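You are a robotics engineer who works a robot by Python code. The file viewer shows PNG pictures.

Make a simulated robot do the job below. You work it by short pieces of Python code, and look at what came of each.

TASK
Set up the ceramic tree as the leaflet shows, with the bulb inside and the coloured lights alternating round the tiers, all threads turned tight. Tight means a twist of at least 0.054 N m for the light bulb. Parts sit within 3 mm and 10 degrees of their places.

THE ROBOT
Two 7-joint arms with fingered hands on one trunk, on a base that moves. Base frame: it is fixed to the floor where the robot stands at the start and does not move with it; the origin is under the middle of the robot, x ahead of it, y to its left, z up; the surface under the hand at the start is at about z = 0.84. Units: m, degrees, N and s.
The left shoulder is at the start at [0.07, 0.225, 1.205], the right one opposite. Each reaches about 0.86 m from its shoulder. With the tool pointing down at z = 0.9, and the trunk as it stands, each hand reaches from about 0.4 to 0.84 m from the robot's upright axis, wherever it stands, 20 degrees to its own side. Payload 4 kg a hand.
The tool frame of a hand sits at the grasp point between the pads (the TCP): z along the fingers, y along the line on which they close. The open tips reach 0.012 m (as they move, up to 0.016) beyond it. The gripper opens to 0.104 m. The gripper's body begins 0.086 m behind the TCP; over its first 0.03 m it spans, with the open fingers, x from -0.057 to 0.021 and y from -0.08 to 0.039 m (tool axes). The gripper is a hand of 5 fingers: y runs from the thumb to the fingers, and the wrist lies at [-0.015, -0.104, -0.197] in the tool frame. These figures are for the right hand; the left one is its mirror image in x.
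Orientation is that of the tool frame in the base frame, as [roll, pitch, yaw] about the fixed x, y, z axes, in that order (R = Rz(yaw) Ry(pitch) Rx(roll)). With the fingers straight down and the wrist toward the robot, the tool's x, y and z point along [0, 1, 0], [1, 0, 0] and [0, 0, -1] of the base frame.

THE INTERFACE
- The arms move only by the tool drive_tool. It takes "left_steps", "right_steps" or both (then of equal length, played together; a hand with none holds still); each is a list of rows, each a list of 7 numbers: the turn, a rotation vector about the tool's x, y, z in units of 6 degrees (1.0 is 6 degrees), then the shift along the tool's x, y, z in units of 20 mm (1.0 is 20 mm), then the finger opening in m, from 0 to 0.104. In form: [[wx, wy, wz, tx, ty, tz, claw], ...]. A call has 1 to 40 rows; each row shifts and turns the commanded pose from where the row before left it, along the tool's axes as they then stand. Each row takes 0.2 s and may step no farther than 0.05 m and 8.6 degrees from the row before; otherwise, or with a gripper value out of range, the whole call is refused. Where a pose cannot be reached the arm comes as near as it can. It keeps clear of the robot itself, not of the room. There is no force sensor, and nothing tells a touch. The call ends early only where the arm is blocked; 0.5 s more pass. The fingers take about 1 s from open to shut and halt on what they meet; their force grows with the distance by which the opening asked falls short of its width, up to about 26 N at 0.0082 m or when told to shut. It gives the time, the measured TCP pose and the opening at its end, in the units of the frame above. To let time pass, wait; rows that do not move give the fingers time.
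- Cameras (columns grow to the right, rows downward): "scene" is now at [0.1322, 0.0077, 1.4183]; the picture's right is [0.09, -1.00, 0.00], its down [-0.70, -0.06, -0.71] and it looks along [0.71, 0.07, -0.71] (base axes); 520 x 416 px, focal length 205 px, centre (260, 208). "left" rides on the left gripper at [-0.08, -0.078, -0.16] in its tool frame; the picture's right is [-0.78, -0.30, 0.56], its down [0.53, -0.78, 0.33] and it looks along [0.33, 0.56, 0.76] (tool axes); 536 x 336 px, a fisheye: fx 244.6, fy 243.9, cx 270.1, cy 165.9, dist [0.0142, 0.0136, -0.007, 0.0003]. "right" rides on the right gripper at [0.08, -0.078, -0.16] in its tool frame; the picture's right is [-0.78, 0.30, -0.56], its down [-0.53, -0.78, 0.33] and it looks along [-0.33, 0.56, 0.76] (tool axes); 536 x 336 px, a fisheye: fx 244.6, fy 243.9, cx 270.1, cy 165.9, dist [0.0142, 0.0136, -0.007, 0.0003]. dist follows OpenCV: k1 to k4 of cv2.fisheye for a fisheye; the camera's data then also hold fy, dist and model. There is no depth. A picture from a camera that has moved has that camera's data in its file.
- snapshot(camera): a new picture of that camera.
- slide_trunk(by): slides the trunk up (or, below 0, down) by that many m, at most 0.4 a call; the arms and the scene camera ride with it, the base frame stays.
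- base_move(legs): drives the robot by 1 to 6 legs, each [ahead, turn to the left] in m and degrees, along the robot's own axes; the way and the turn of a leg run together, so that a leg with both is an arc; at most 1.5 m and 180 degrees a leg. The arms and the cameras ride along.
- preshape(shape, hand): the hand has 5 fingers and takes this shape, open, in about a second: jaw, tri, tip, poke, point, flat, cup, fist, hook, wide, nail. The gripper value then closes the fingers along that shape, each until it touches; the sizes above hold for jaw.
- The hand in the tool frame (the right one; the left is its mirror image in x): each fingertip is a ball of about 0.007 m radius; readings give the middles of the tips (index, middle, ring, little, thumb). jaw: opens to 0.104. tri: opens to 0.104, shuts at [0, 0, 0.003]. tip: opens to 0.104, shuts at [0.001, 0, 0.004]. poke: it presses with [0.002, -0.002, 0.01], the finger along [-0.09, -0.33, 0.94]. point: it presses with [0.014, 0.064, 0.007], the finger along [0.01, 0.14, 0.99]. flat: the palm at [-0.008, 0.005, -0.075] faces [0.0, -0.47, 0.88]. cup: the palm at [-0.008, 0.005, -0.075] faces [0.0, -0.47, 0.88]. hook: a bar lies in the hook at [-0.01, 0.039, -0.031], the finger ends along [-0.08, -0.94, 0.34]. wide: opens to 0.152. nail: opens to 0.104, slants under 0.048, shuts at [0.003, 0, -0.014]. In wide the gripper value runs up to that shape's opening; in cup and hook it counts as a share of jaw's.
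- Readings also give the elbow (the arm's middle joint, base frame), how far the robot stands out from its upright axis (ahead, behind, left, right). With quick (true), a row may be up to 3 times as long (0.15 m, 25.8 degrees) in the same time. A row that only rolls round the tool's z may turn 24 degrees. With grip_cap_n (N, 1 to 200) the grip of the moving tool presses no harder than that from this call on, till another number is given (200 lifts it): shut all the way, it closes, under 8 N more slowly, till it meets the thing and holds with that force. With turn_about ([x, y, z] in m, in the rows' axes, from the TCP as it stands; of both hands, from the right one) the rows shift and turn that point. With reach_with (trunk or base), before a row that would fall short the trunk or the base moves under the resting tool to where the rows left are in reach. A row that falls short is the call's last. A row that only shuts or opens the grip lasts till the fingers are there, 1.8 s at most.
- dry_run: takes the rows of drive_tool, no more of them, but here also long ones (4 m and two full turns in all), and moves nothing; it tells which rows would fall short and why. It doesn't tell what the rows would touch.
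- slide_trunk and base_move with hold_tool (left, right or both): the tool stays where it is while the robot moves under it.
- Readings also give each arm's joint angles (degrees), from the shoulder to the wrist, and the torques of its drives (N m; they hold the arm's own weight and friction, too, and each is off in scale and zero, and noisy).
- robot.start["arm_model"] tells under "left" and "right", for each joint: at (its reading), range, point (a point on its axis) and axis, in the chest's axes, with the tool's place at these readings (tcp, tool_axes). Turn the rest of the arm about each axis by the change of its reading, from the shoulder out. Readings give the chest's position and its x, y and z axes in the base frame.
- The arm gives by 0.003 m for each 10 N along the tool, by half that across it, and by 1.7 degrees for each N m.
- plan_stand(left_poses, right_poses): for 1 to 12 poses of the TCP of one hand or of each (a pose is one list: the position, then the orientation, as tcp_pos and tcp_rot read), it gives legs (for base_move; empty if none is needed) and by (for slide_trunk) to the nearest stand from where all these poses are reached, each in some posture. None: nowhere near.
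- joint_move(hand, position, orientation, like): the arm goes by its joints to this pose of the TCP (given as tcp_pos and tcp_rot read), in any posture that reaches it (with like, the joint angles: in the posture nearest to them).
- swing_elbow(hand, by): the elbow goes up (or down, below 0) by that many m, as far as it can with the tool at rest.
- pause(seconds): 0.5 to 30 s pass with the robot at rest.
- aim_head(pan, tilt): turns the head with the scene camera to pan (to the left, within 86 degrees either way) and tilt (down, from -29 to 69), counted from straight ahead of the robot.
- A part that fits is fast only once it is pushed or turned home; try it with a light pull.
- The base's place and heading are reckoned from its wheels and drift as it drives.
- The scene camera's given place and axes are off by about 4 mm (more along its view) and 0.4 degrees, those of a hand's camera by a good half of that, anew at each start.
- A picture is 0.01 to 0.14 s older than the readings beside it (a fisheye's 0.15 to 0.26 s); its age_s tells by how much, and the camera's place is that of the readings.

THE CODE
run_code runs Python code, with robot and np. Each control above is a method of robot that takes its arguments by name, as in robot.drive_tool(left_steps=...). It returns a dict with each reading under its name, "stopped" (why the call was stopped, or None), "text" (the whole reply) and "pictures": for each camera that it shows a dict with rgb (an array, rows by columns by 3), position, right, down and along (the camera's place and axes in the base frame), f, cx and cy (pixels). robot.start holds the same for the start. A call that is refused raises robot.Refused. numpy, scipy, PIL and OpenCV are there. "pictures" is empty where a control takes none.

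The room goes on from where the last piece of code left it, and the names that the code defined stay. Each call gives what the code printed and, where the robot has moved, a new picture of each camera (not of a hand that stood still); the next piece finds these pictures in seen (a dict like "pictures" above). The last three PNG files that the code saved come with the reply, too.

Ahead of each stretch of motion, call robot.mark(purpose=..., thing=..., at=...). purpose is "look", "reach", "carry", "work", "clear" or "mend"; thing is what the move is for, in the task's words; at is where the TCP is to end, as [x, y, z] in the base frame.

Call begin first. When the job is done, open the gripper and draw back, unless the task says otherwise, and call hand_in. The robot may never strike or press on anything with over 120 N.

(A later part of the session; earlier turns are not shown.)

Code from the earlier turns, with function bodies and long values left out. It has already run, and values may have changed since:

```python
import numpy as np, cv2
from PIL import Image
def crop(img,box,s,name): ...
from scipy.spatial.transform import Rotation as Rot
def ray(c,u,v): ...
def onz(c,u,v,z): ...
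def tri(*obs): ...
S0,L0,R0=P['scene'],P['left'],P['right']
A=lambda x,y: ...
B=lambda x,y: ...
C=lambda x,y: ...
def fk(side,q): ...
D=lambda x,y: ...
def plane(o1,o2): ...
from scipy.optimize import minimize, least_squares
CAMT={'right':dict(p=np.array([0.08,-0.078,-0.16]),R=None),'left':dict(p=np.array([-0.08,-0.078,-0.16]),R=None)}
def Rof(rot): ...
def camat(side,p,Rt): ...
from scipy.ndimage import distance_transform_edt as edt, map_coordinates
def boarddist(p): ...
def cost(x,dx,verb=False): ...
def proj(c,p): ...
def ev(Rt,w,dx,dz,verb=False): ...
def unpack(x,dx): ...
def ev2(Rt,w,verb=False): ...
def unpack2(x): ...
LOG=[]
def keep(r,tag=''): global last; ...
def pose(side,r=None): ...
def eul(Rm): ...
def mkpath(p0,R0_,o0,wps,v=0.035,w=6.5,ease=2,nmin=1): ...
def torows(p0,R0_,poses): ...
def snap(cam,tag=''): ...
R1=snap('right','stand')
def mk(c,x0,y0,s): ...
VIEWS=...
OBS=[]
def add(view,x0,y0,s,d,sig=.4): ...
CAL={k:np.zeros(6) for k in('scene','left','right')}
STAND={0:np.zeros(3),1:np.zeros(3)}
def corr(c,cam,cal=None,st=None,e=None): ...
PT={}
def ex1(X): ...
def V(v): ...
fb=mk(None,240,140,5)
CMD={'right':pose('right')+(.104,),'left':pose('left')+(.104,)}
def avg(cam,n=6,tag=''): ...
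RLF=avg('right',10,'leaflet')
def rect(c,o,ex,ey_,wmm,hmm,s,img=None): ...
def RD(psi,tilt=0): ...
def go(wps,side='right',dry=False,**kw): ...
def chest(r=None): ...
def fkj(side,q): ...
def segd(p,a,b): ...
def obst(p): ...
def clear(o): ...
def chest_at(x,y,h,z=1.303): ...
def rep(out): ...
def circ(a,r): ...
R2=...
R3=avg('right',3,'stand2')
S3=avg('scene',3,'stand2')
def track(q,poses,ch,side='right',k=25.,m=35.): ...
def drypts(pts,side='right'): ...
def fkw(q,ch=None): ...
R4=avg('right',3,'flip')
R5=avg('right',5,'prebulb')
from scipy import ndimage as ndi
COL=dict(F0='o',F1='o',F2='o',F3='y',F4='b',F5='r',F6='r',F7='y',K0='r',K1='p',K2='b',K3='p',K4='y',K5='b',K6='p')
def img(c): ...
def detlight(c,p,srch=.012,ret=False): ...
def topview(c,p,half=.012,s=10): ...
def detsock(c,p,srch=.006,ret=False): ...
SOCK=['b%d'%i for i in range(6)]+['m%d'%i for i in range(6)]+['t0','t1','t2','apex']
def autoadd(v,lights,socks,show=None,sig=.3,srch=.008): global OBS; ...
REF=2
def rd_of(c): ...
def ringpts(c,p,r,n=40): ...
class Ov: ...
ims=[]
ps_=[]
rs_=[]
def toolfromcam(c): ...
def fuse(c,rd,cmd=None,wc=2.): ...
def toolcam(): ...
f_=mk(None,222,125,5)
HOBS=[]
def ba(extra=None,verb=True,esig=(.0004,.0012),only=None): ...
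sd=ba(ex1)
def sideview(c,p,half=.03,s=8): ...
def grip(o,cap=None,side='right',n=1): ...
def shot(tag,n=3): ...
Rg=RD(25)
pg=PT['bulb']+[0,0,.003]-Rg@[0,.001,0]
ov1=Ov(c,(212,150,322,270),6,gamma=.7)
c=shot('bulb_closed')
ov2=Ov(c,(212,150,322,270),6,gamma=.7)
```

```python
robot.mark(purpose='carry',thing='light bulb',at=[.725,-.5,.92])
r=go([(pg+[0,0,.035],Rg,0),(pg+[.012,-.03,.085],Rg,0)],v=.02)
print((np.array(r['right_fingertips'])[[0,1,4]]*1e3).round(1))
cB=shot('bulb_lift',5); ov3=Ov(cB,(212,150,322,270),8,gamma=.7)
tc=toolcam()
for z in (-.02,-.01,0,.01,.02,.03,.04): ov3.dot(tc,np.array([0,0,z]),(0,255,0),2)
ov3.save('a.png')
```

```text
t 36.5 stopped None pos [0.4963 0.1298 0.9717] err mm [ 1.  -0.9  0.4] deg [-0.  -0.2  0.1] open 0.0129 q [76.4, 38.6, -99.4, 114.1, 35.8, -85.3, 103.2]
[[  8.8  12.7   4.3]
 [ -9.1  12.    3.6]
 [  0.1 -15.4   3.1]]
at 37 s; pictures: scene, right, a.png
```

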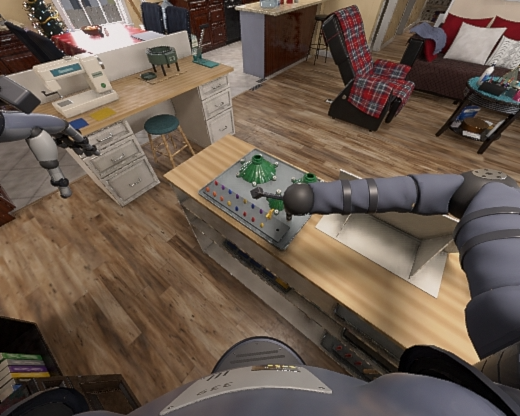

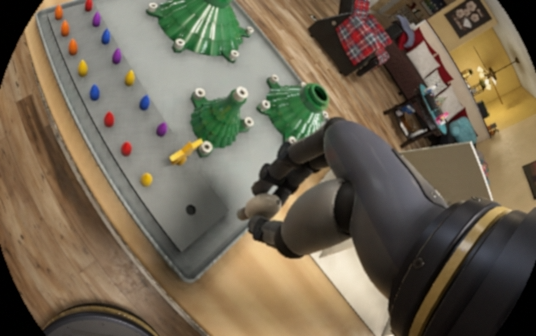

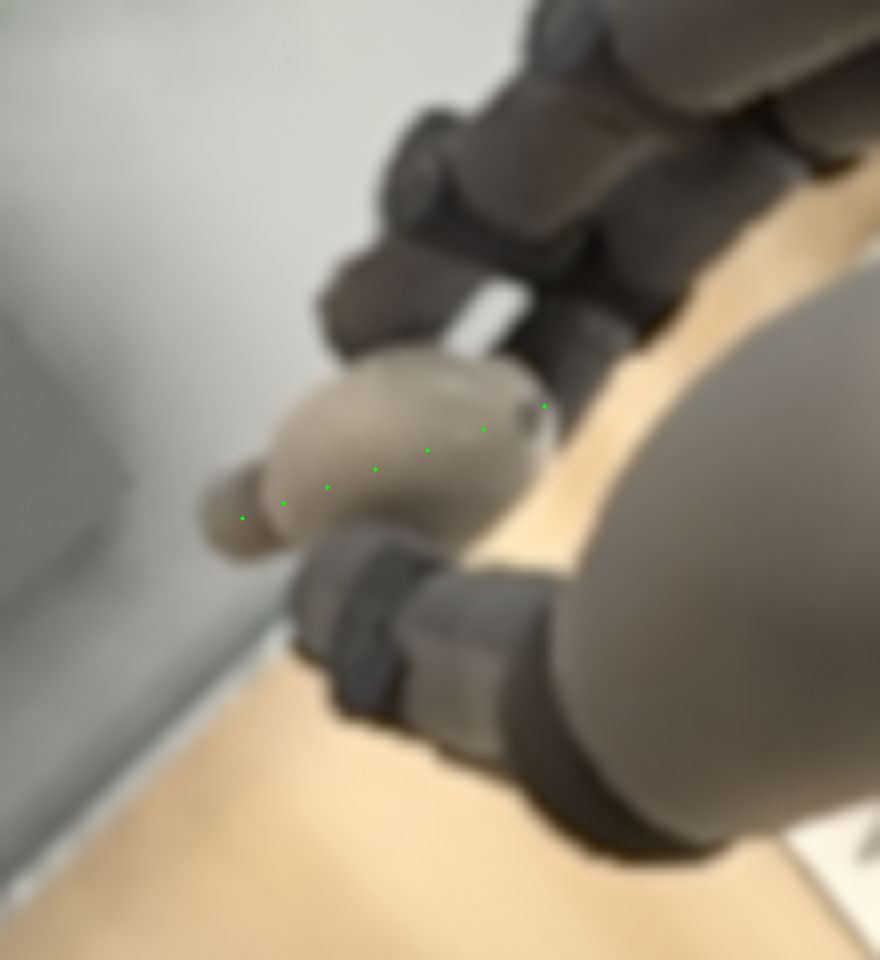

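```python
for n,c in [('Rb0',[e['c'] for e in LOG if e['tag']=='bulb_open'][0]),('Rb1',cB)]:
    VIEWS[n]=dict(c=c,cam='right',stand=2); autoadd(n,list(COL),SOCK,srch=.004)
S4=avg('scene',3,'s4')
crop(S3['rgb'],(440,240,520,340),8,'a.png')
print(tri((V('S0'),*fb(845,320)),(V('S3'),513,295)))
print([onz(V('S3'),u,v,.845) for u,v in[(470,281),(500,330)]],[onz(V('S3'),*uv,.845) for uv in [(437,296),(318,228)]])
r_=pose('right')
wps=[([.515,-.05,.975],RD(30),0),([.525,-.33,.985],RD(35),0),([.61,-.49,1.0],RD(45),0)]
poses=go(wps,dry=True); o=track(last['right_joint angles'],poses,chest(),k=0); print(rep(o),o[-1]['q'].round(),o[-1]['pts'][3])
```

```text
Rb0 17 of 17 median mm [-1.4 -0.2]
Rb1 21 of 21 median mm [-0.5 -0.3]
(array([ 0.679 , -0.4739,  0.9322]), [0.0036, 0.0036])
[array([ 0.7251, -0.4308,  0.845 ]), array([ 0.6178, -0.515 ,  0.845 ])] [array([ 0.6073, -0.3586,  0.845 ]), array([0.5955, 0.0477, 0.845 ])]
21 rows: every row is in reach
elb 75 fore 95 wr 102 cam 155 hand 37 | err 8 48:76 40:133 -109:-92 93:143 -1:36 -85:32 82:103 step 13 [  50.  127. -106.   93.   -1.   32.   82.] [ 0.3273 -0.5382  1.4141]
at 37 s; pictures: scene, a.png
```

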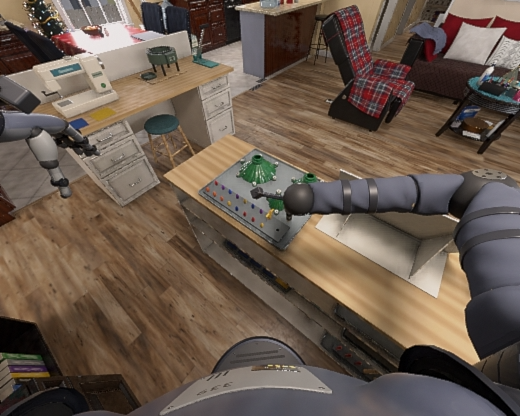

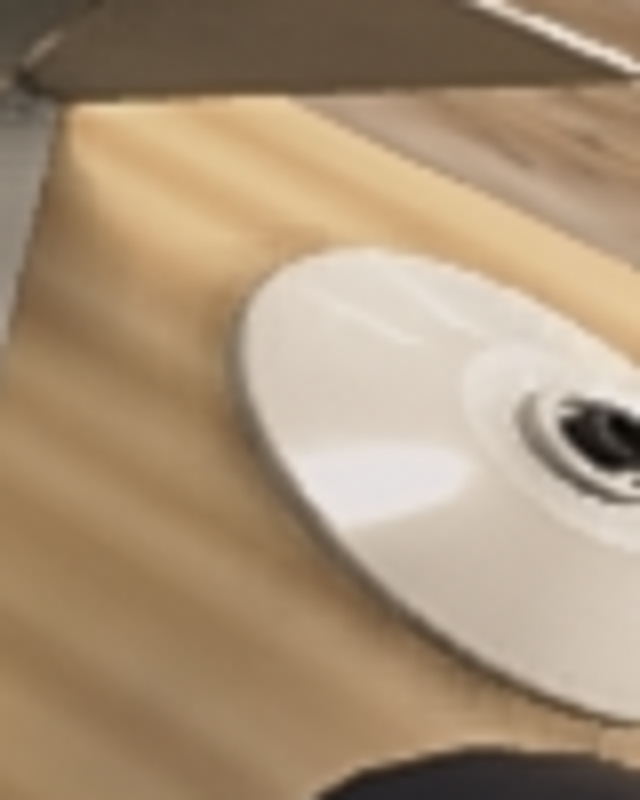

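```python
wps=[([.525,-.05,.96],RD(40),0),([.54,-.31,.965],RD(48),0),([.64,-.50,.99],RD(55),0)]
poses=go(wps,dry=True); o=track(last['right_joint angles'],poses,chest(),k=0); print(rep(o),o[-1]['q'].round(),o[-1]['pts'][3])
robot.mark(purpose='carry',thing='light bulb',at=[.705,-.515,.92])
r=go(wps); print(r['right_elbow'],r['chest position'])
T1=shot('base1',5); crop(T1['rgb'],(150,30,400,300),4,'a.png')
```

```text
21 rows: every row is in reach
elb 75 fore 95 wr 75 cam 143 hand 15 | err 0 21:76 40:124 -111:-96 80:137 22:38 -85:47 42:103 step 10 [ 21. 116. -96.  80.  29.  47.  56.] [ 0.4155 -0.4914  1.4211]
t 41.1 stopped None pos [ 0.6412 -0.4998  0.9901] err mm [1.2 0.2 0.1] deg [ 0.2 -0.1  0.1] open 0.0128 q [24.0, 115.9, -97.4, 79.8, 26.3, 46.9, 57.4]
[0.4118, -0.4955, 1.417] [0.0276, -0.1302, 1.3041]
at 41 s; pictures: scene, right, a.png
```

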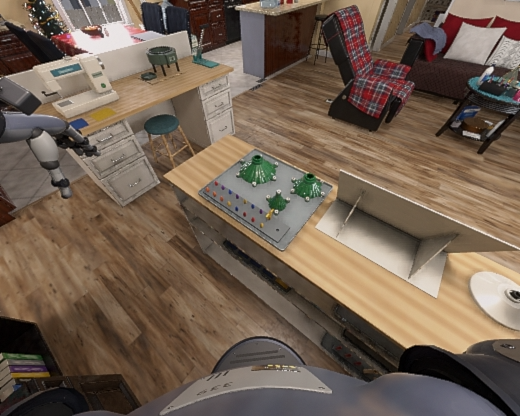

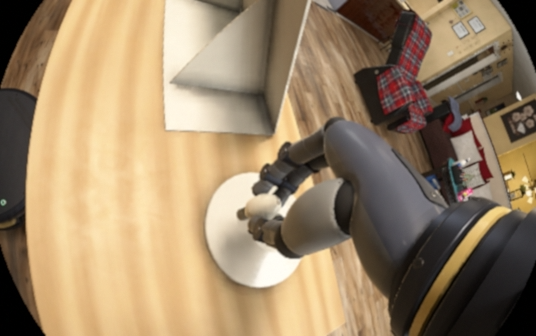

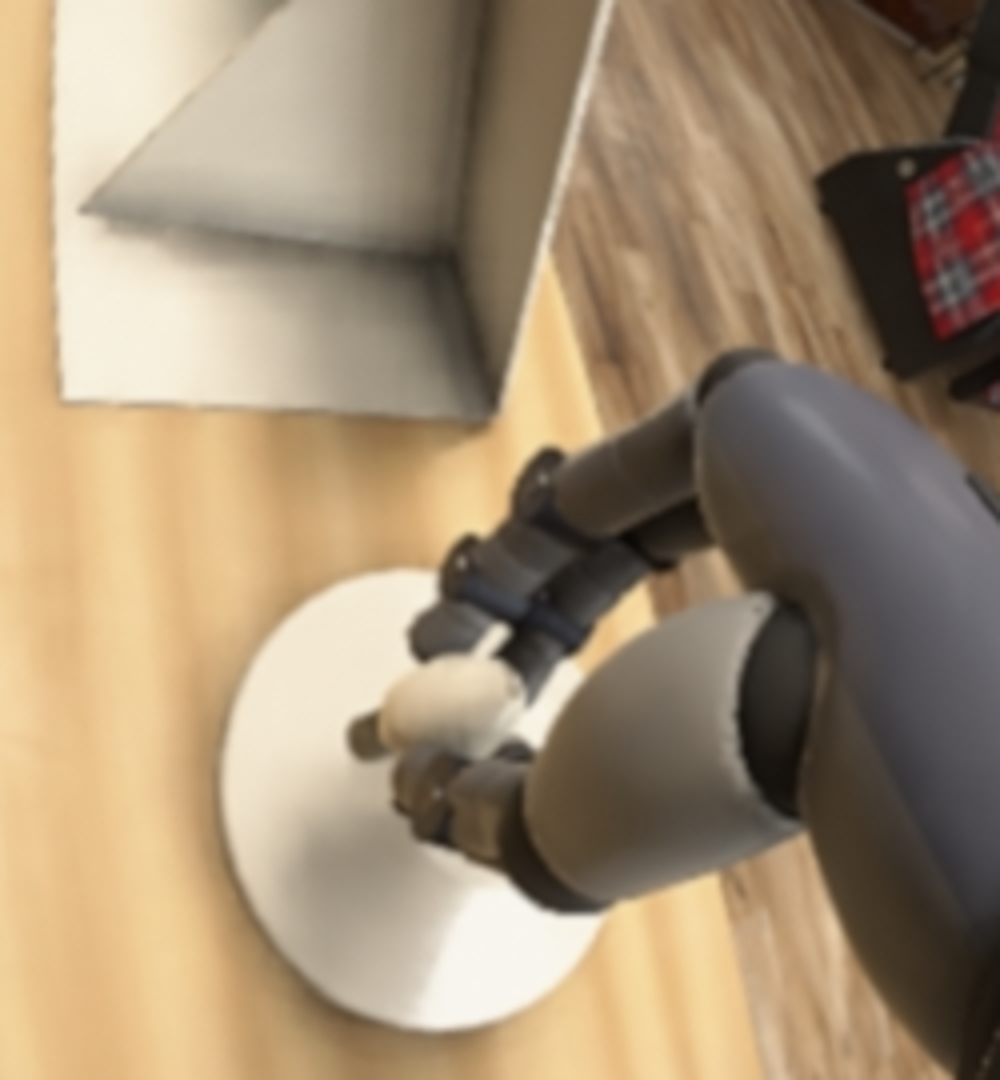

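```python
VIEWS['T1']=dict(c=T1,cam='right',stand=2)
add('T1',150,30,4,dict(sFR=(62,402),rib2=(82,209)),.6)
OBS.append(('S3','sFR',np.array([437.,296.]),.8))
sd=ba(ex1); print(PT['sFR'],PT['rib2'],PT['sFL'])
f_=mk(None,150,30,4); c=V('T1')
pts=[f_(*a) for a in [(400,568),(320,590),(255,660),(222,760),(230,860),(275,955),(360,1018),(450,1030),(540,995),(600,925)]]
def fitcirc(P2):
    A_=np.c_[2*P2,np.ones(len(P2))]; s=np.linalg.lstsq(A_,(P2**2).sum(1),rcond=None)[0]; r=np.sqrt(s[2]+s[:2]@s[:2]); return s[:2],r,np.std(np.linalg.norm(P2-s[:2],axis=1))
for z in (.843,.85): print(z,fitcirc(np.array([onz(c,*uv,z)[:2] for uv in pts])))
print('board foot',onz(c,*f_(497,418),.843))
e1=plane((c,*f_(497,418)),(c,*f_(612,0))); 
for y in (-.365,-.36):
    o,d=ray(c,*f_(612,0)); print(o+d*(y-o[1])/d[1])
o,d=ray(V('S3'),519.5,249); print('top right corner',o+d*(1.108-o[2])/d[2])
```

```text
{'S0': 0.21, 'L0': 0.18, 'R0': 0.28, 'S1': 0.18, 'L1': 0.11, 'R1': 0.16, 'R2': 0.11, 'S2': 0.08, 'R3': 0.1, 'L3': 0.08, 'S3': 0.28, 'R4': 0.13, 'R5': 0.12, 'Rb0': 0.13, 'Rb1': 0.1, 'T1': 0.2}
right [ 1.2464  3.4074 -1.2948] [-0.1393  0.0595  0.0558] sd [0.452  0.4588 0.9904] [0.0839 0.0739 0.0697]
{0: (array([-1.4,  2.4]), np.float64(-1.08)), 1: (array([-0.6, -0.2]), np.float64(-0.11))}
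[ 0.6025 -0.3593  0.8414] [ 0.6111 -0.2749  0.8443] [0.5924 0.0603 0.8458]
0.843 (array([ 0.7278, -0.5123]), np.float64(0.08771383488286578), np.float64(0.0008145316797468637))
0.85 (array([ 0.7233, -0.5125]), np.float64(0.08571357117286421), np.float64(0.0007959567518370076))
board foot [ 0.7931 -0.3549  0.843 ]
[ 0.6663 -0.365   1.0608]
[ 0.6707 -0.36    1.058 ]
top right corner [ 0.6326 -0.3517  1.108 ]
at 41 s; pictures: none, as the robot has not moved
```

```python
bf=np.array([0.787,-0.148,0.843]); bt=np.array([0.634,-0.15,1.108]); ey=np.array([-0.025,1,0]);ey/=np.linalg.norm(ey); eu=(bt-bf); Hb=np.linalg.norm(eu); eu/=Hb; bn=np.cross(ey,eu)
RIBS=[(np.array([x,y,.845]),np.array([x+.07,y,1.035])) for x,y in((.605,-.022),(.611,-.275))]
TREE=np.array([.723,-.5125,0])
wps=[(TREE+[-.004,0,.968],RD(72),0)]
go(wps,dry=True); r=go(wps,v=.025); print(r['right_elbow'])
T2=shot('base2',5); crop(T2['rgb'],(170,150,300,280),8,'a.png')
```

```text
5 rows: every row is in reach
t 42.6 stopped None pos [ 0.7186 -0.5133  0.9673] err mm [-0.4 -0.8 -0.7] deg [ 0.2  0.  -0. ] open 0.0118 q [19.9, 94.8, -85.3, 40.1, 9.5, 71.2, 62.2]
[0.4652, -0.4762, 1.3117]
at 43 s; pictures: scene, right, a.png
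```

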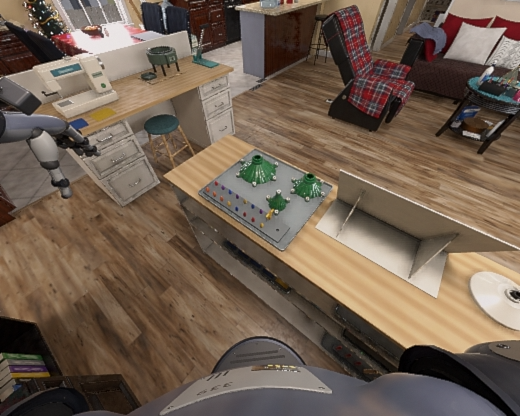

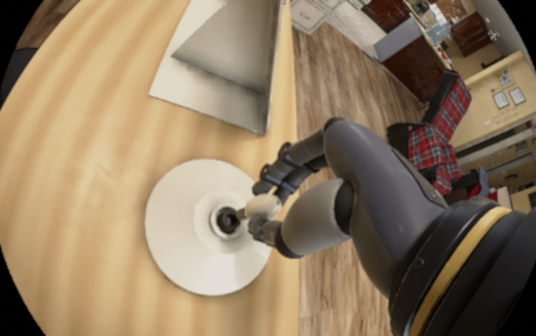

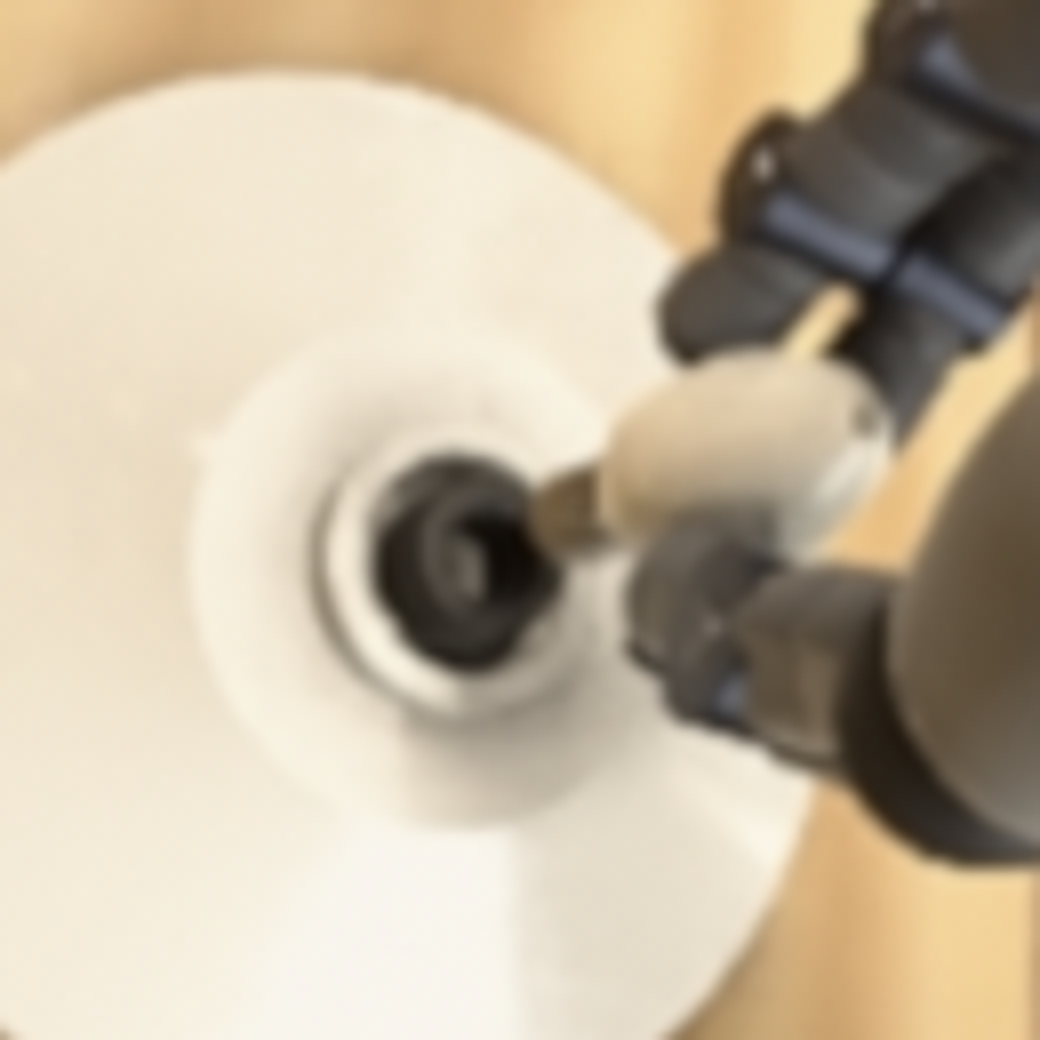

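```python
VIEWS['T2']=dict(c=T2,cam='right',stand=2)
OBS.append(('T2','sFR',np.array([148.5,95.]),.7)); OBS.append(('T2','rib2',np.array([171.5,56.]),.7))
HM=np.zeros((336,536),np.uint8)
cv2.fillPoly(HM,[np.array([(247,183),(262,160),(282,138),(335,112),(400,136),(450,196),(536,190),(536,336),(380,336),(350,250),(290,264),(260,250),(244,232),(232,215),(240,200)])],1)
def edgepts(c,ctr,r,w=.006,angs=range(0,360,6),chan=lambda I:I[...,2],sign=-1,mask=HM,minc=12):
    I=cv2.GaussianBlur(chan(img(c)),(0,0),.5); out=[]; rr=r+np.linspace(-w,w,61)
    for a in angs:
        uv=proj(c,ctr+np.outer(rr,circ(a,1)))
        if uv.min()<2 or uv[:,0].max()>I.shape[1]-3 or uv[:,1].max()>I.shape[0]-3: continue
        if mask is not None and mask[uv[:,1].round().astype(int),uv[:,0].round().astype(int)].any(): continue
        pr=map_coordinates(I,[uv[:,1],uv[:,0]],order=3); g=sign*np.gradient(ndi.gaussian_filter1d(pr,1.5)); i=g[3:-3].argmax()+3
        if i in(3,57) or sign*(pr[min(i+8,60)]-pr[max(i-8,0)])<minc: continue
        t=i+.5*(g[i-1]-g[i+1])/(g[i-1]-2*g[i]+g[i+1]); out.append([np.interp(t,range(61),uv[:,0]),np.interp(t,range(61),uv[:,1])])
    return np.array(out)
E={v:edgepts(V(v),TREE+[0,0,.85],.086) for v in('T1','T2')}
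def rimres(x): return np.concatenate([np.linalg.norm(np.array([onz(V(v),*uv,x[2])[:2] for uv in E[v]])-x[:2],axis=1)-x[3] for v in E])*1e3
s=least_squares(rimres,[.723,-.5125,.85,.086],loss='soft_l1',f_scale=.3,x_scale=.001); print(s.x,np.std(s.fun),{v:len(E[v]) for v in E})
for z in(.845,.85):
    for v in E: print(z,v,fitcirc(np.array([onz(V(v),*uv,z)[:2] for uv in E[v]])))
c=V('T2'); ims=[]
for z in (.885,):
    t=rect(c,TREE+[.045,.045,z],np.array([0,-1.,0]),np.array([-1.,0,0]),90,90,10,255*(img(T2)/255)**.55); ims.append(t)
Image.fromarray(np.hstack(ims)).save('a.png')
```

```text
[ 0.7216 -0.5122  0.854   0.0841] 0.2947861555039886 {'T1': 36, 'T2': 46}
0.845 T1 (array([ 0.7275, -0.5121]), np.float64(0.08690098230537571), np.float64(0.00023980113821479585))
0.845 T2 (array([ 0.725 , -0.5104]), np.float64(0.08673477997281746), np.float64(0.00021854391458004933))
0.85 T1 (array([ 0.7243, -0.5122]), np.float64(0.0854761795935118), np.float64(0.00023586942993059437))
0.85 T2 (array([ 0.7231, -0.5113]), np.float64(0.08520161844581346), np.float64(0.00021468083771629756))
at 43 s; pictures: a.png
```

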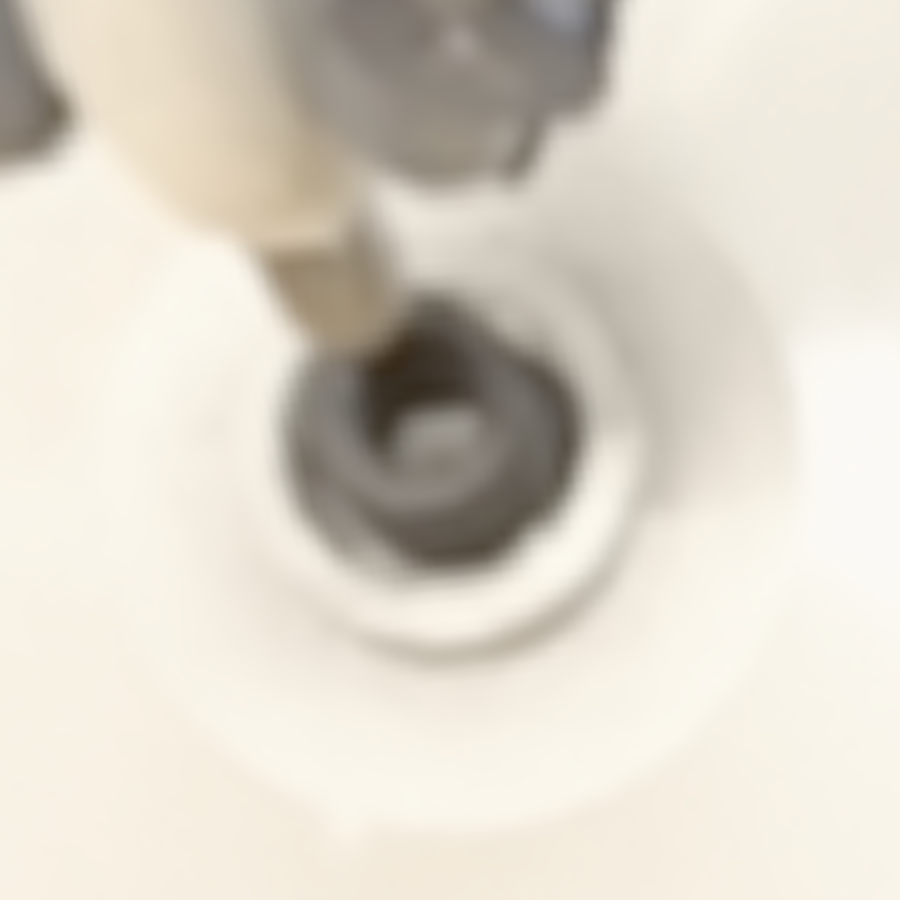

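```python
robot.mark(purpose='carry',thing='light bulb',at=[.723,-.512,.92])
keep(robot.aim_head(pan=-17,tilt=50))
TREE=np.array([.7233,-.5114,0])
r=go([(TREE+[0,0,.942],RD(72),0)],v=.012)
T3=shot('base3',6); S5=avg('scene',8,'base3')
ov=Ov(T3,(205,180,295,250),10,gamma=.6); c=corr(T3,'right')
ov.hc(c,TREE+[0,0,.894],.0063);ov.hc(c,TREE+[0,0,.894],.0103);ov.hc(c,TREE+[0,0,.885],.0198); ov.save('a.png')
Ov(T3,(205,180,295,250),10,gamma=.6).save('c.png')
u=proj(corr(S5,'scene'),TREE+[0,0,.9]).astype(int); print(u)
Ov(S5,(u[0]-45,u[1]-40,min(u[0]+45,520),u[1]+35),10,gamma=.8).save('b.png')
```

```text
t 45.0 stopped None pos [ 0.7234 -0.5106  0.9429] err mm [0.1 0.8 0.9] deg [ 0.1 -0.   0. ] open 0.0117 q [19.3, 89.7, -85.8, 34.2, 10.4, 72.2, 61.4]
[464 254]
at 45 s; pictures: scene, right, a.png, c.png, b.png
```

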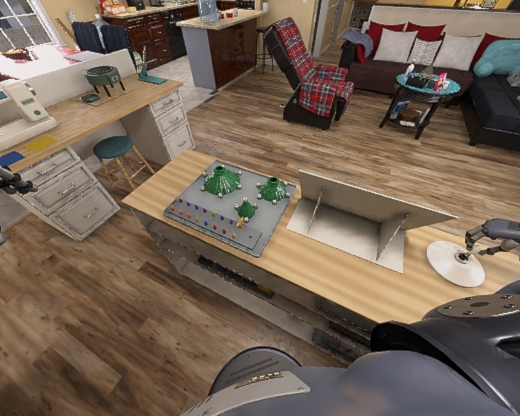

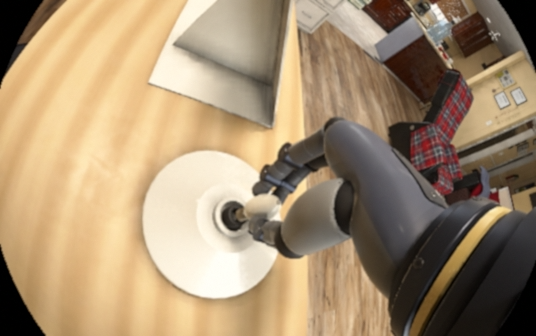

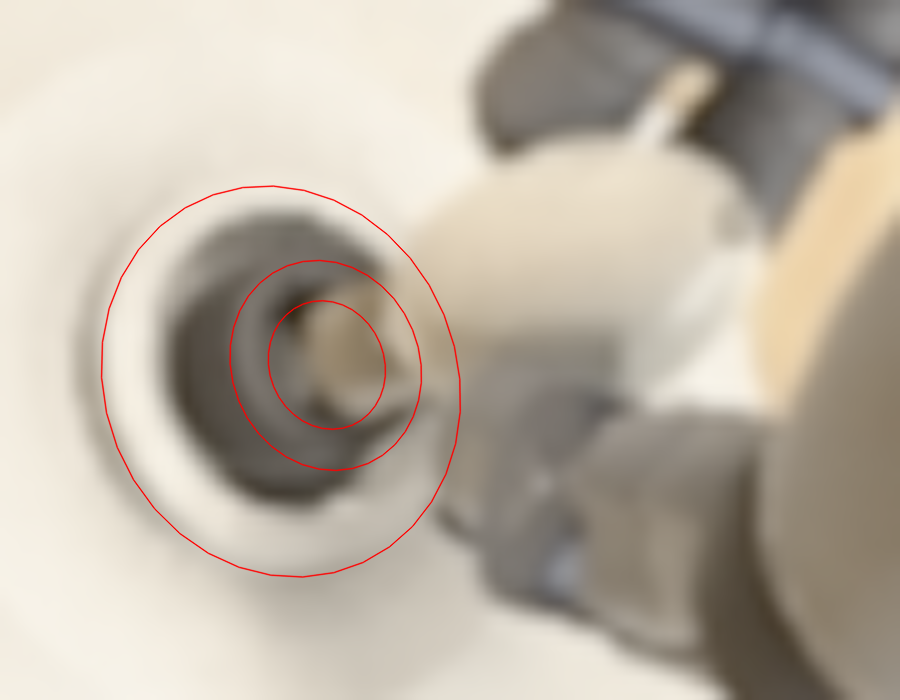

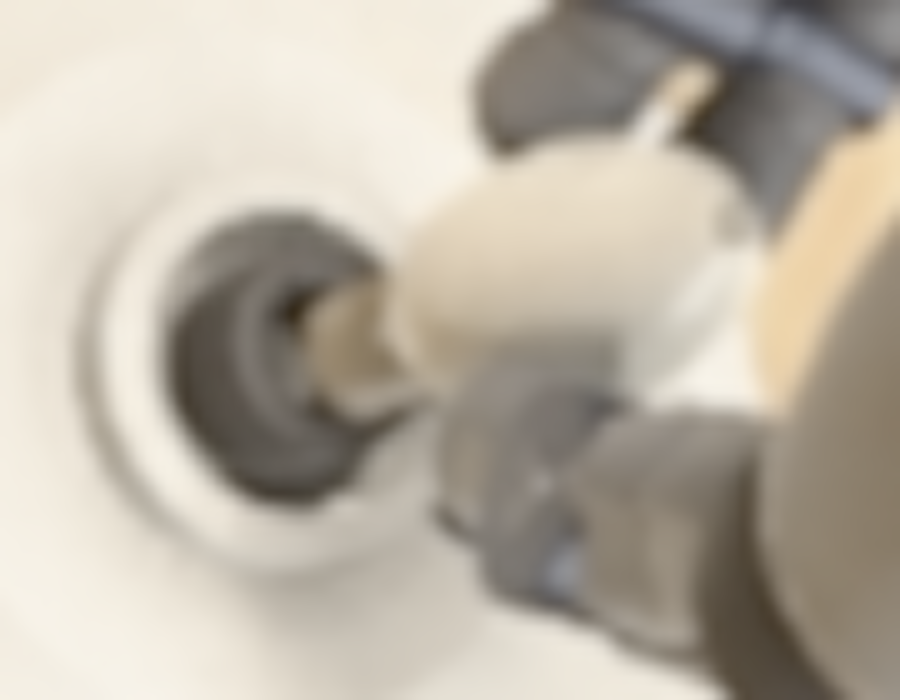

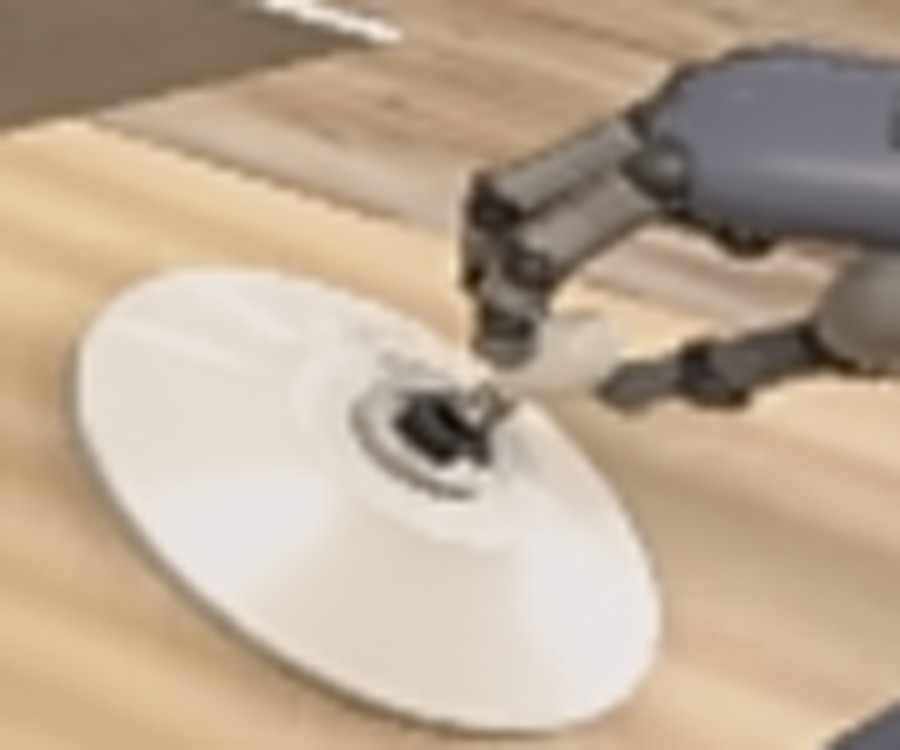

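```python
cs=corr(S5,'scene')
Es=edgepts(cs,TREE+[0,0,.849],.085,w=.014,mask=None,angs=list(range(60,290,6)))
cc=fitcirc(np.array([onz(cs,*uv,.849)[:2] for uv in Es])); print(cc)
off=np.r_[cc[0]-TREE[:2],0]
ov=Ov(S5,(u[0]-20,u[1]-22,u[0]+30,u[1]+18),20,gamma=.8)
ov.line(cs,[TREE+off+[0,0,z] for z in(.85,.98)]); ov.hc(cs,TREE+off+[0,0,.885],.0198); ov.hc(cs,TREE+off+[0,0,.894],.0103); ov.hc(cs,TREE+off+[0,0,.902],.006,(0,255,0)); ov.hc(cs,TREE+off+[0,0,.94],.011,(0,255,0))
p,Rm=T3['tool']
for i in(0,1,4): ov.line(cs,ringpts(cs,p+off+Rm@last['right_fingertips'][i],.0055),(0,0,255))
ov.save('a.png')
```

```text
(array([ 0.7229, -0.5124]), np.float64(0.08523250821372085), np.float64(0.00048623321804248205))
at 45 s; pictures: a.png
```

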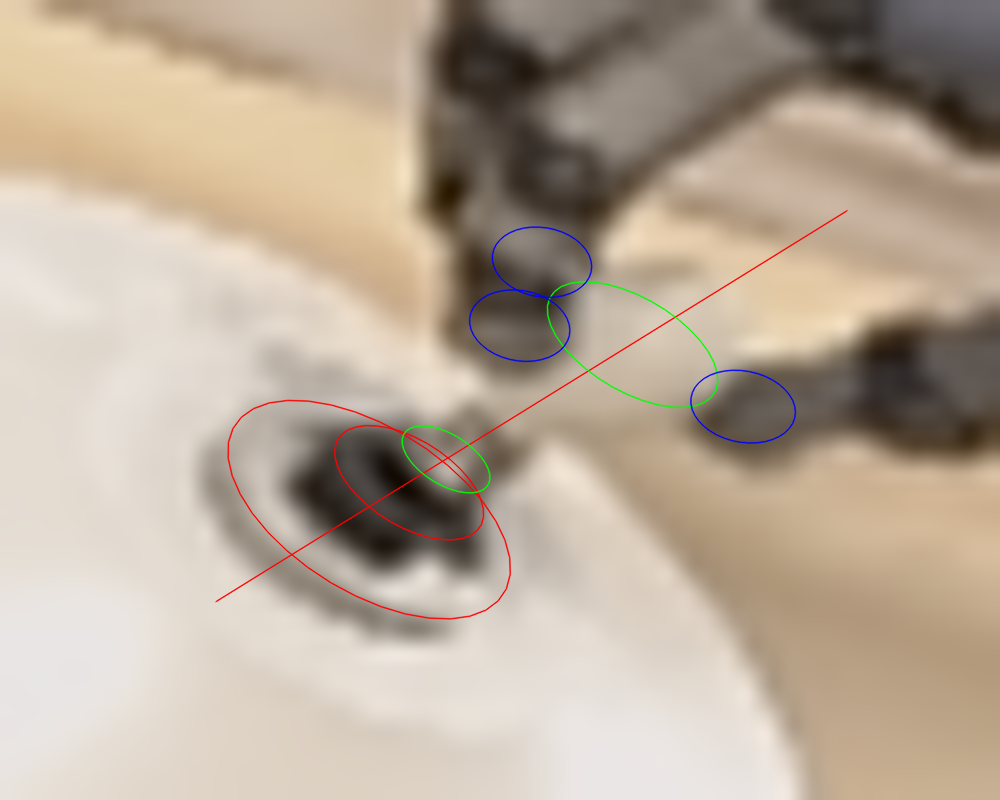

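```python
def strip(cs_,box=(215,180,295,245),sc=7,name='a.png',gamma=.6,grid=True):
    ims=[]
    for c in cs_:
        ov=Ov(c,box,sc,gamma=gamma)
        if grid:
            for z in (-.02,0,.02,.04): ov.dot(toolcam(),np.array([0,0,z]),(0,255,0),2)
        ims.append(ov.im)
    Image.fromarray(np.hstack(ims)).save(name)
r=go([(TREE+[0,0,.930],RD(72),0)],v=.004); print(r['right_joint torques'])
T4=shot('in1',4); strip([T3,T4],sc=9)
```

```text
t 46.5 stopped None pos [ 0.7235 -0.5106  0.93  ] err mm [0.2 0.8 0. ] deg [ 0.2 -0.1 -0. ] open 0.0117 q [18.7, 87.7, -86.1, 31.9, 11.4, 72.6, 60.8]
[1.46, 17.71, 0.91, -5.83, 0.49, 0.24, 0.01]
at 47 s; pictures: scene, right, a.png
```

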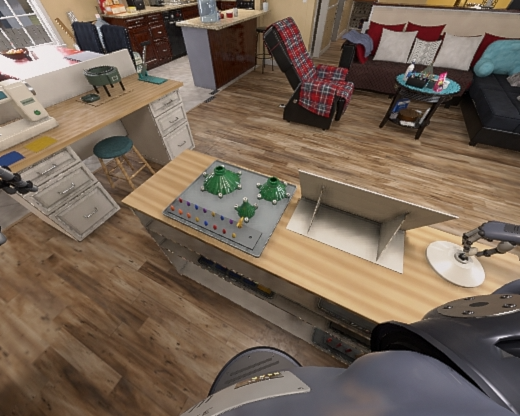

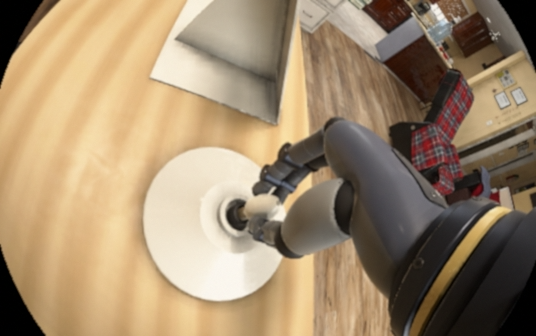

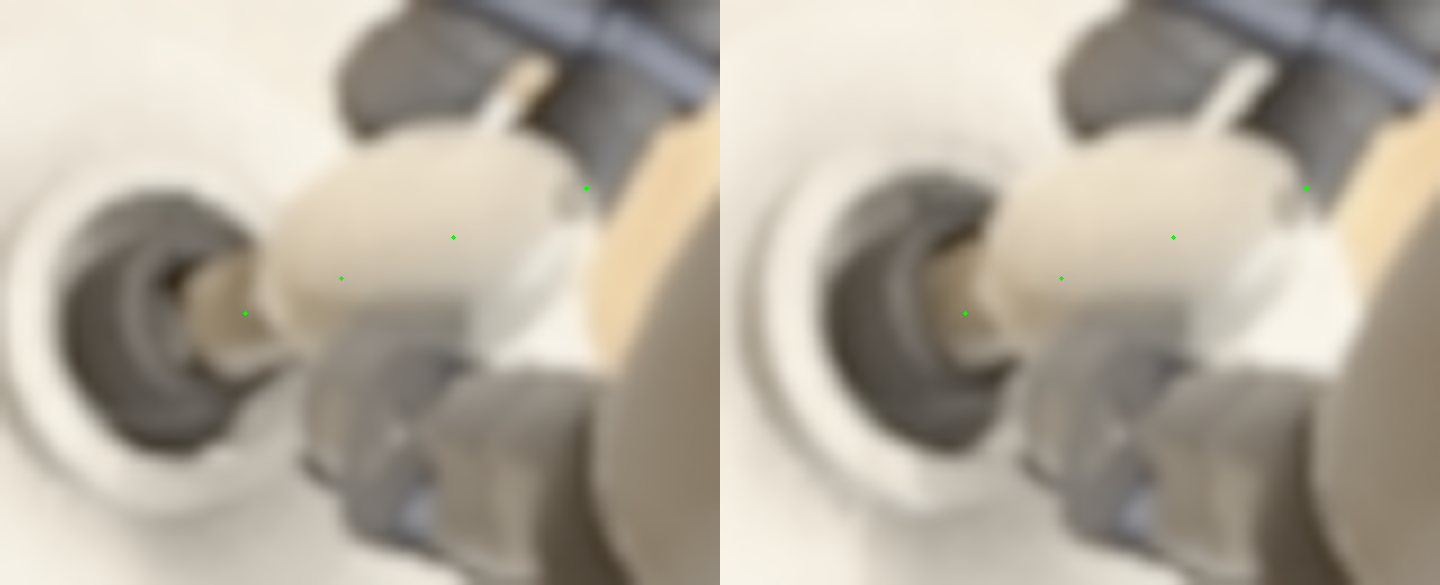

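```python
def rimdev(c):
    k=dict(c); k.update({n:v for n,v in camat('right',*c['cmd'][:2]).items() if n in('position','right','down','along')}); k=corr(k,'right')
    e=edgepts(k,TREE+[0,0,.849],.0853,angs=range(0,360,3))
    f=lambda x:(np.linalg.norm(np.array([onz(k,*uv,x[2])[:2] for uv in e])-x[:2],axis=1)-.0855)*1e3
    s=least_squares(f,[*TREE[:2],.849],loss='soft_l1',f_scale=.3,x_scale=.001)
    cc=fitcirc(np.array([onz(k,*uv,.849)[:2] for uv in e]))
    return ((s.x-[*TREE[:2],.849])*1e3).round(2), ((cc[0]-TREE[:2])*1e3).round(2)
for c in (T2,T3,T4): print(rimdev(c))
robot.mark(purpose='work',thing='light bulb',at=[.723,-.511,.92])
r=go([(TREE+[0,0,.9265],RD(72),0)],v=.002); print(r['right_joint torques'])
T5=shot('in2',4); print(rimdev(T5)); strip([T4,T5],sc=9)
```

```text
(array([-0.16,  0.29,  0.65]), array([0.09, 0.43]))
(array([-0.84,  1.13, -0.23]), array([-0.92,  1.08]))
(array([-1.05,  0.16,  0.3 ]), array([-0.91,  0.23]))
t 47.5 stopped None pos [ 0.7229 -0.5118  0.9297] err mm [-0.4 -0.4  3.2] deg [ 0.1 -0.1 -0.1] open 0.0118 q [18.5, 87.0, -86.1, 30.8, 11.6, 73.0, 60.6]
[1.21, 16.68, 0.36, -5.85, 0.32, -0.22, -0.09]
(array([-0.26, -0.3 , -1.4 ]), array([-0.82, -0.6 ]))
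at 47 s; pictures: scene, a.png
```

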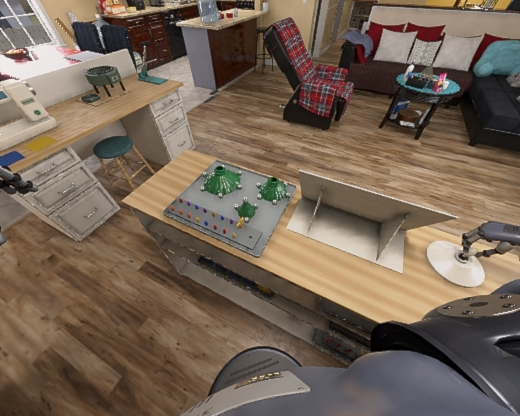

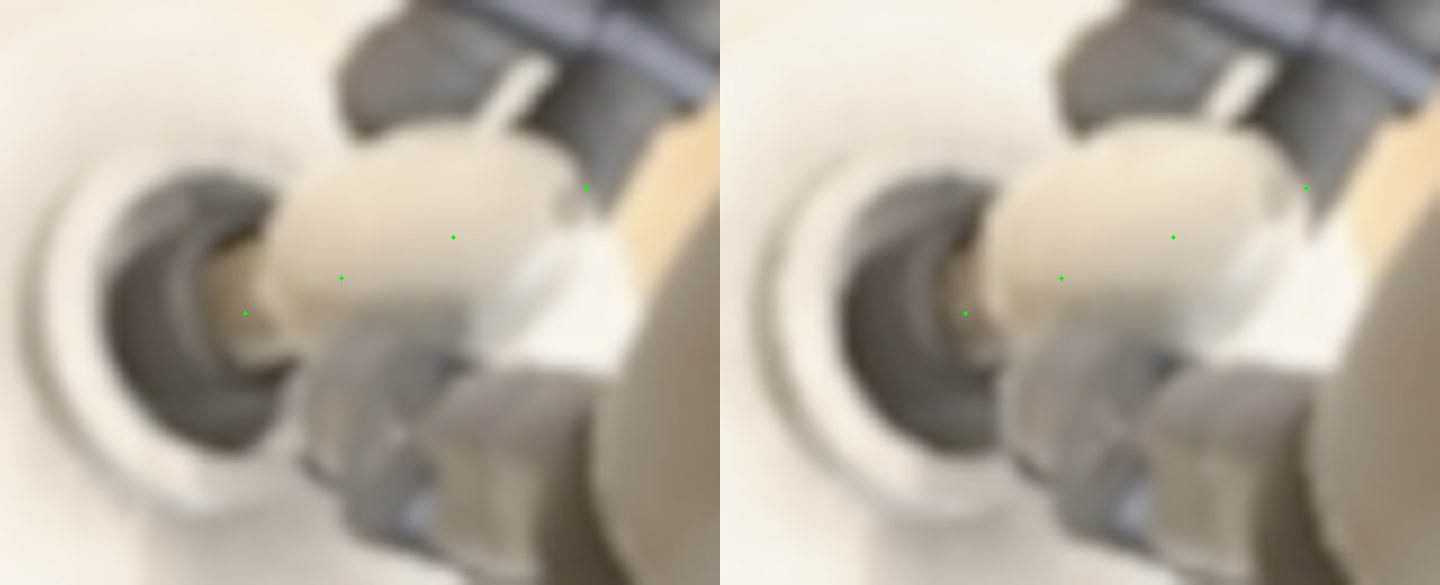

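```python
def rollrows(dpsi,o,step=18):
    n=int(np.ceil(abs(dpsi)/step))+1; w=np.ones(n); w[0]=w[-1]=.5; w/=w.sum()
    return [[0,0,float(-dpsi*a/6),0,0,0,float(o)] for a in w]
def play(rows,side='right',quiet=False,**kw):
    p,Rm,o=CMD[side]
    r=keep(robot.drive_tool(**{side+'_steps':rows},**kw))
    for a in rows:
        p=p+Rm@np.array(a[3:6])*.02; Rm=Rm@Rot.from_rotvec(np.radians(np.array(a[:3])*6)).as_matrix(); o=a[6]
    CMD[side]=(p,Rm,o); pm,Rr=pose(side)
    if not quiet or r['stopped']: print('t',r['time'],r['stopped'] or '','pos',pm,'err',((pm-p)*1e3).round(1),np.degrees(Rot.from_matrix(Rr@Rm.T).as_rotvec()).round(1),'open',r[side+'_opening'],'tq',r[side+'_joint torques'])
    return r
rows=rollrows(-86,0); print(robot.dry_run(right_steps=rows)['text'][:60])
ps=[(CMD['right'][0],RD(a)) for a in range(72,-15,-6)]; print(rep(track(last['right_joint angles'],ps,chest(),k=0)))
r=play(rows); print(r['right_joint angles'],r['right_elbow'])
T6=shot('turn1',4); print(rimdev(T6)); strip([T5,T6],sc=9)
```

```text
every row is in reach
right fingertips at the last pose, as 
elb 170 fore 84 wr 79 cam 10 hand 91 | err 0 15:64 86:109 -112:-86 29:85 11:61 -17:74 61:72 step 18
t 49.3  pos [ 0.7212 -0.5119  0.9275] err [-2.1 -0.5  1. ] [-0.  -0.1  0. ] open 0.0108 tq [-1.18, 8.82, 3.03, -2.08, -0.08, -0.16, -0.03]
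[56.2, 109.0, -107.6, 85.8, 49.0, -16.6, 80.5] [0.4056, -0.5215, 1.3479]
(array([-0.07, -0.94, -0.86]), array([-0.28, -0.59]))
at 49 s; pictures: scene, right, a.png
```

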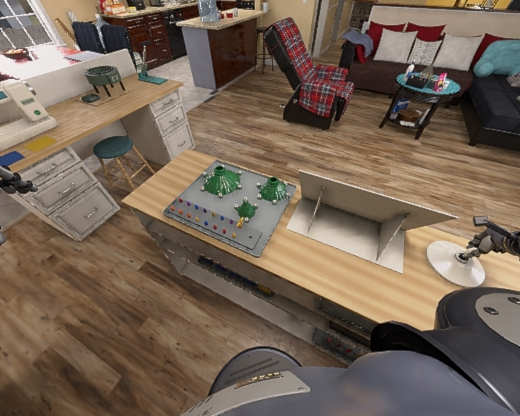

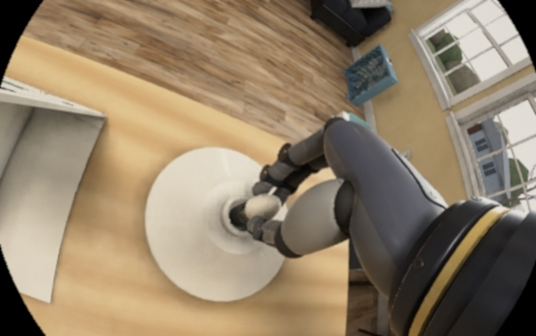

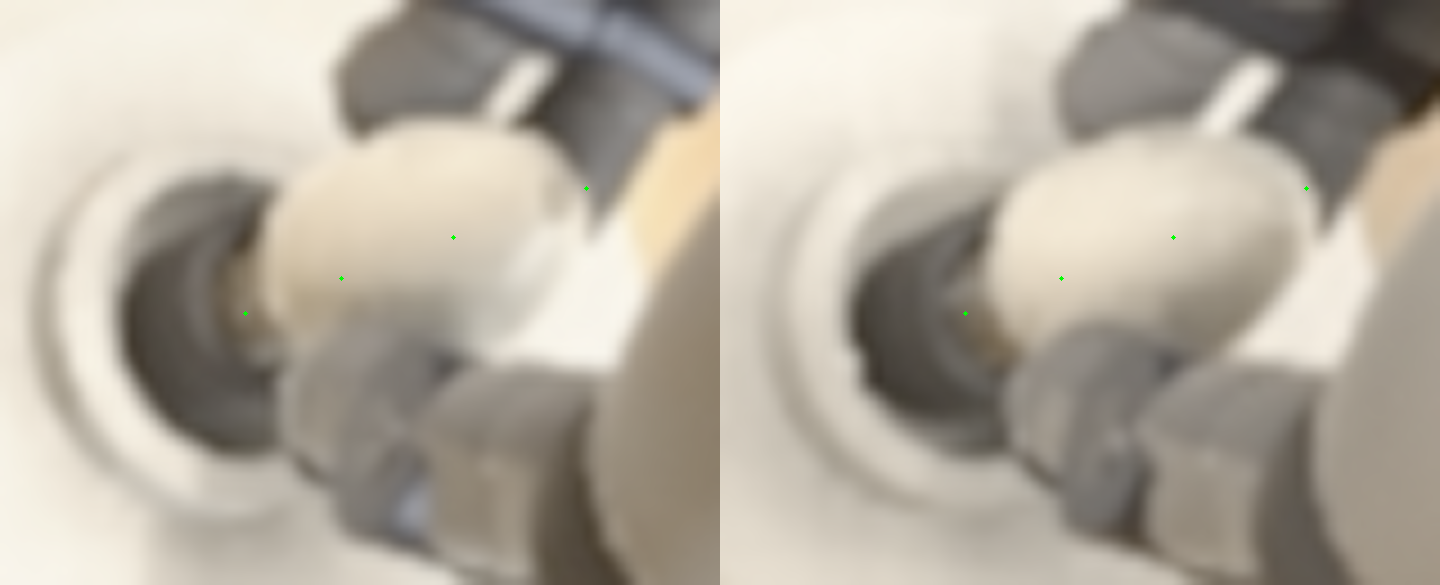

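```python
BH=[]
def stroke(cap,dz=-.0006,span=86,name=''):
    play([[0,0,0,0,0,0,.026]]+rollrows(span,.026,22)[:-1]+[[0,0,rollrows(span,.026,22)[-1][2],0,0,-dz/.02,.026]],quiet=True)
    a=shot('bh'+name,6); BH.append(a)
    r=play([[0,0,0,0,0,0,0]],grip_cap_n=cap,quiet=True); o1=r['right_opening']
    r=play(rollrows(-span,0)); print('   grip',o1,'q',r['right_joint angles'])
    b=shot('be'+name,3); print('   rim',rimdev(a)[1],rimdev(b)[1]); return a,b
a,b=stroke(8,dz=+.0005,name='2'); strip([a,b],sc=9)
```

```text
t 55.2  pos [ 0.7211 -0.5127  0.9255] err [-2.2 -1.3 -1.5] [-0.2  0.1 -0. ] open 0.0122 tq [0.59, 8.82, 4.66, -2.98, -0.27, 0.61, 0.15]
   grip 0.0128 q [52.5, 108.7, -105.4, 85.8, 48.2, -15.6, 82.4]
   rim [-0.43  0.31] [1.13 0.11]
at 55 s; pictures: scene, a.png
```

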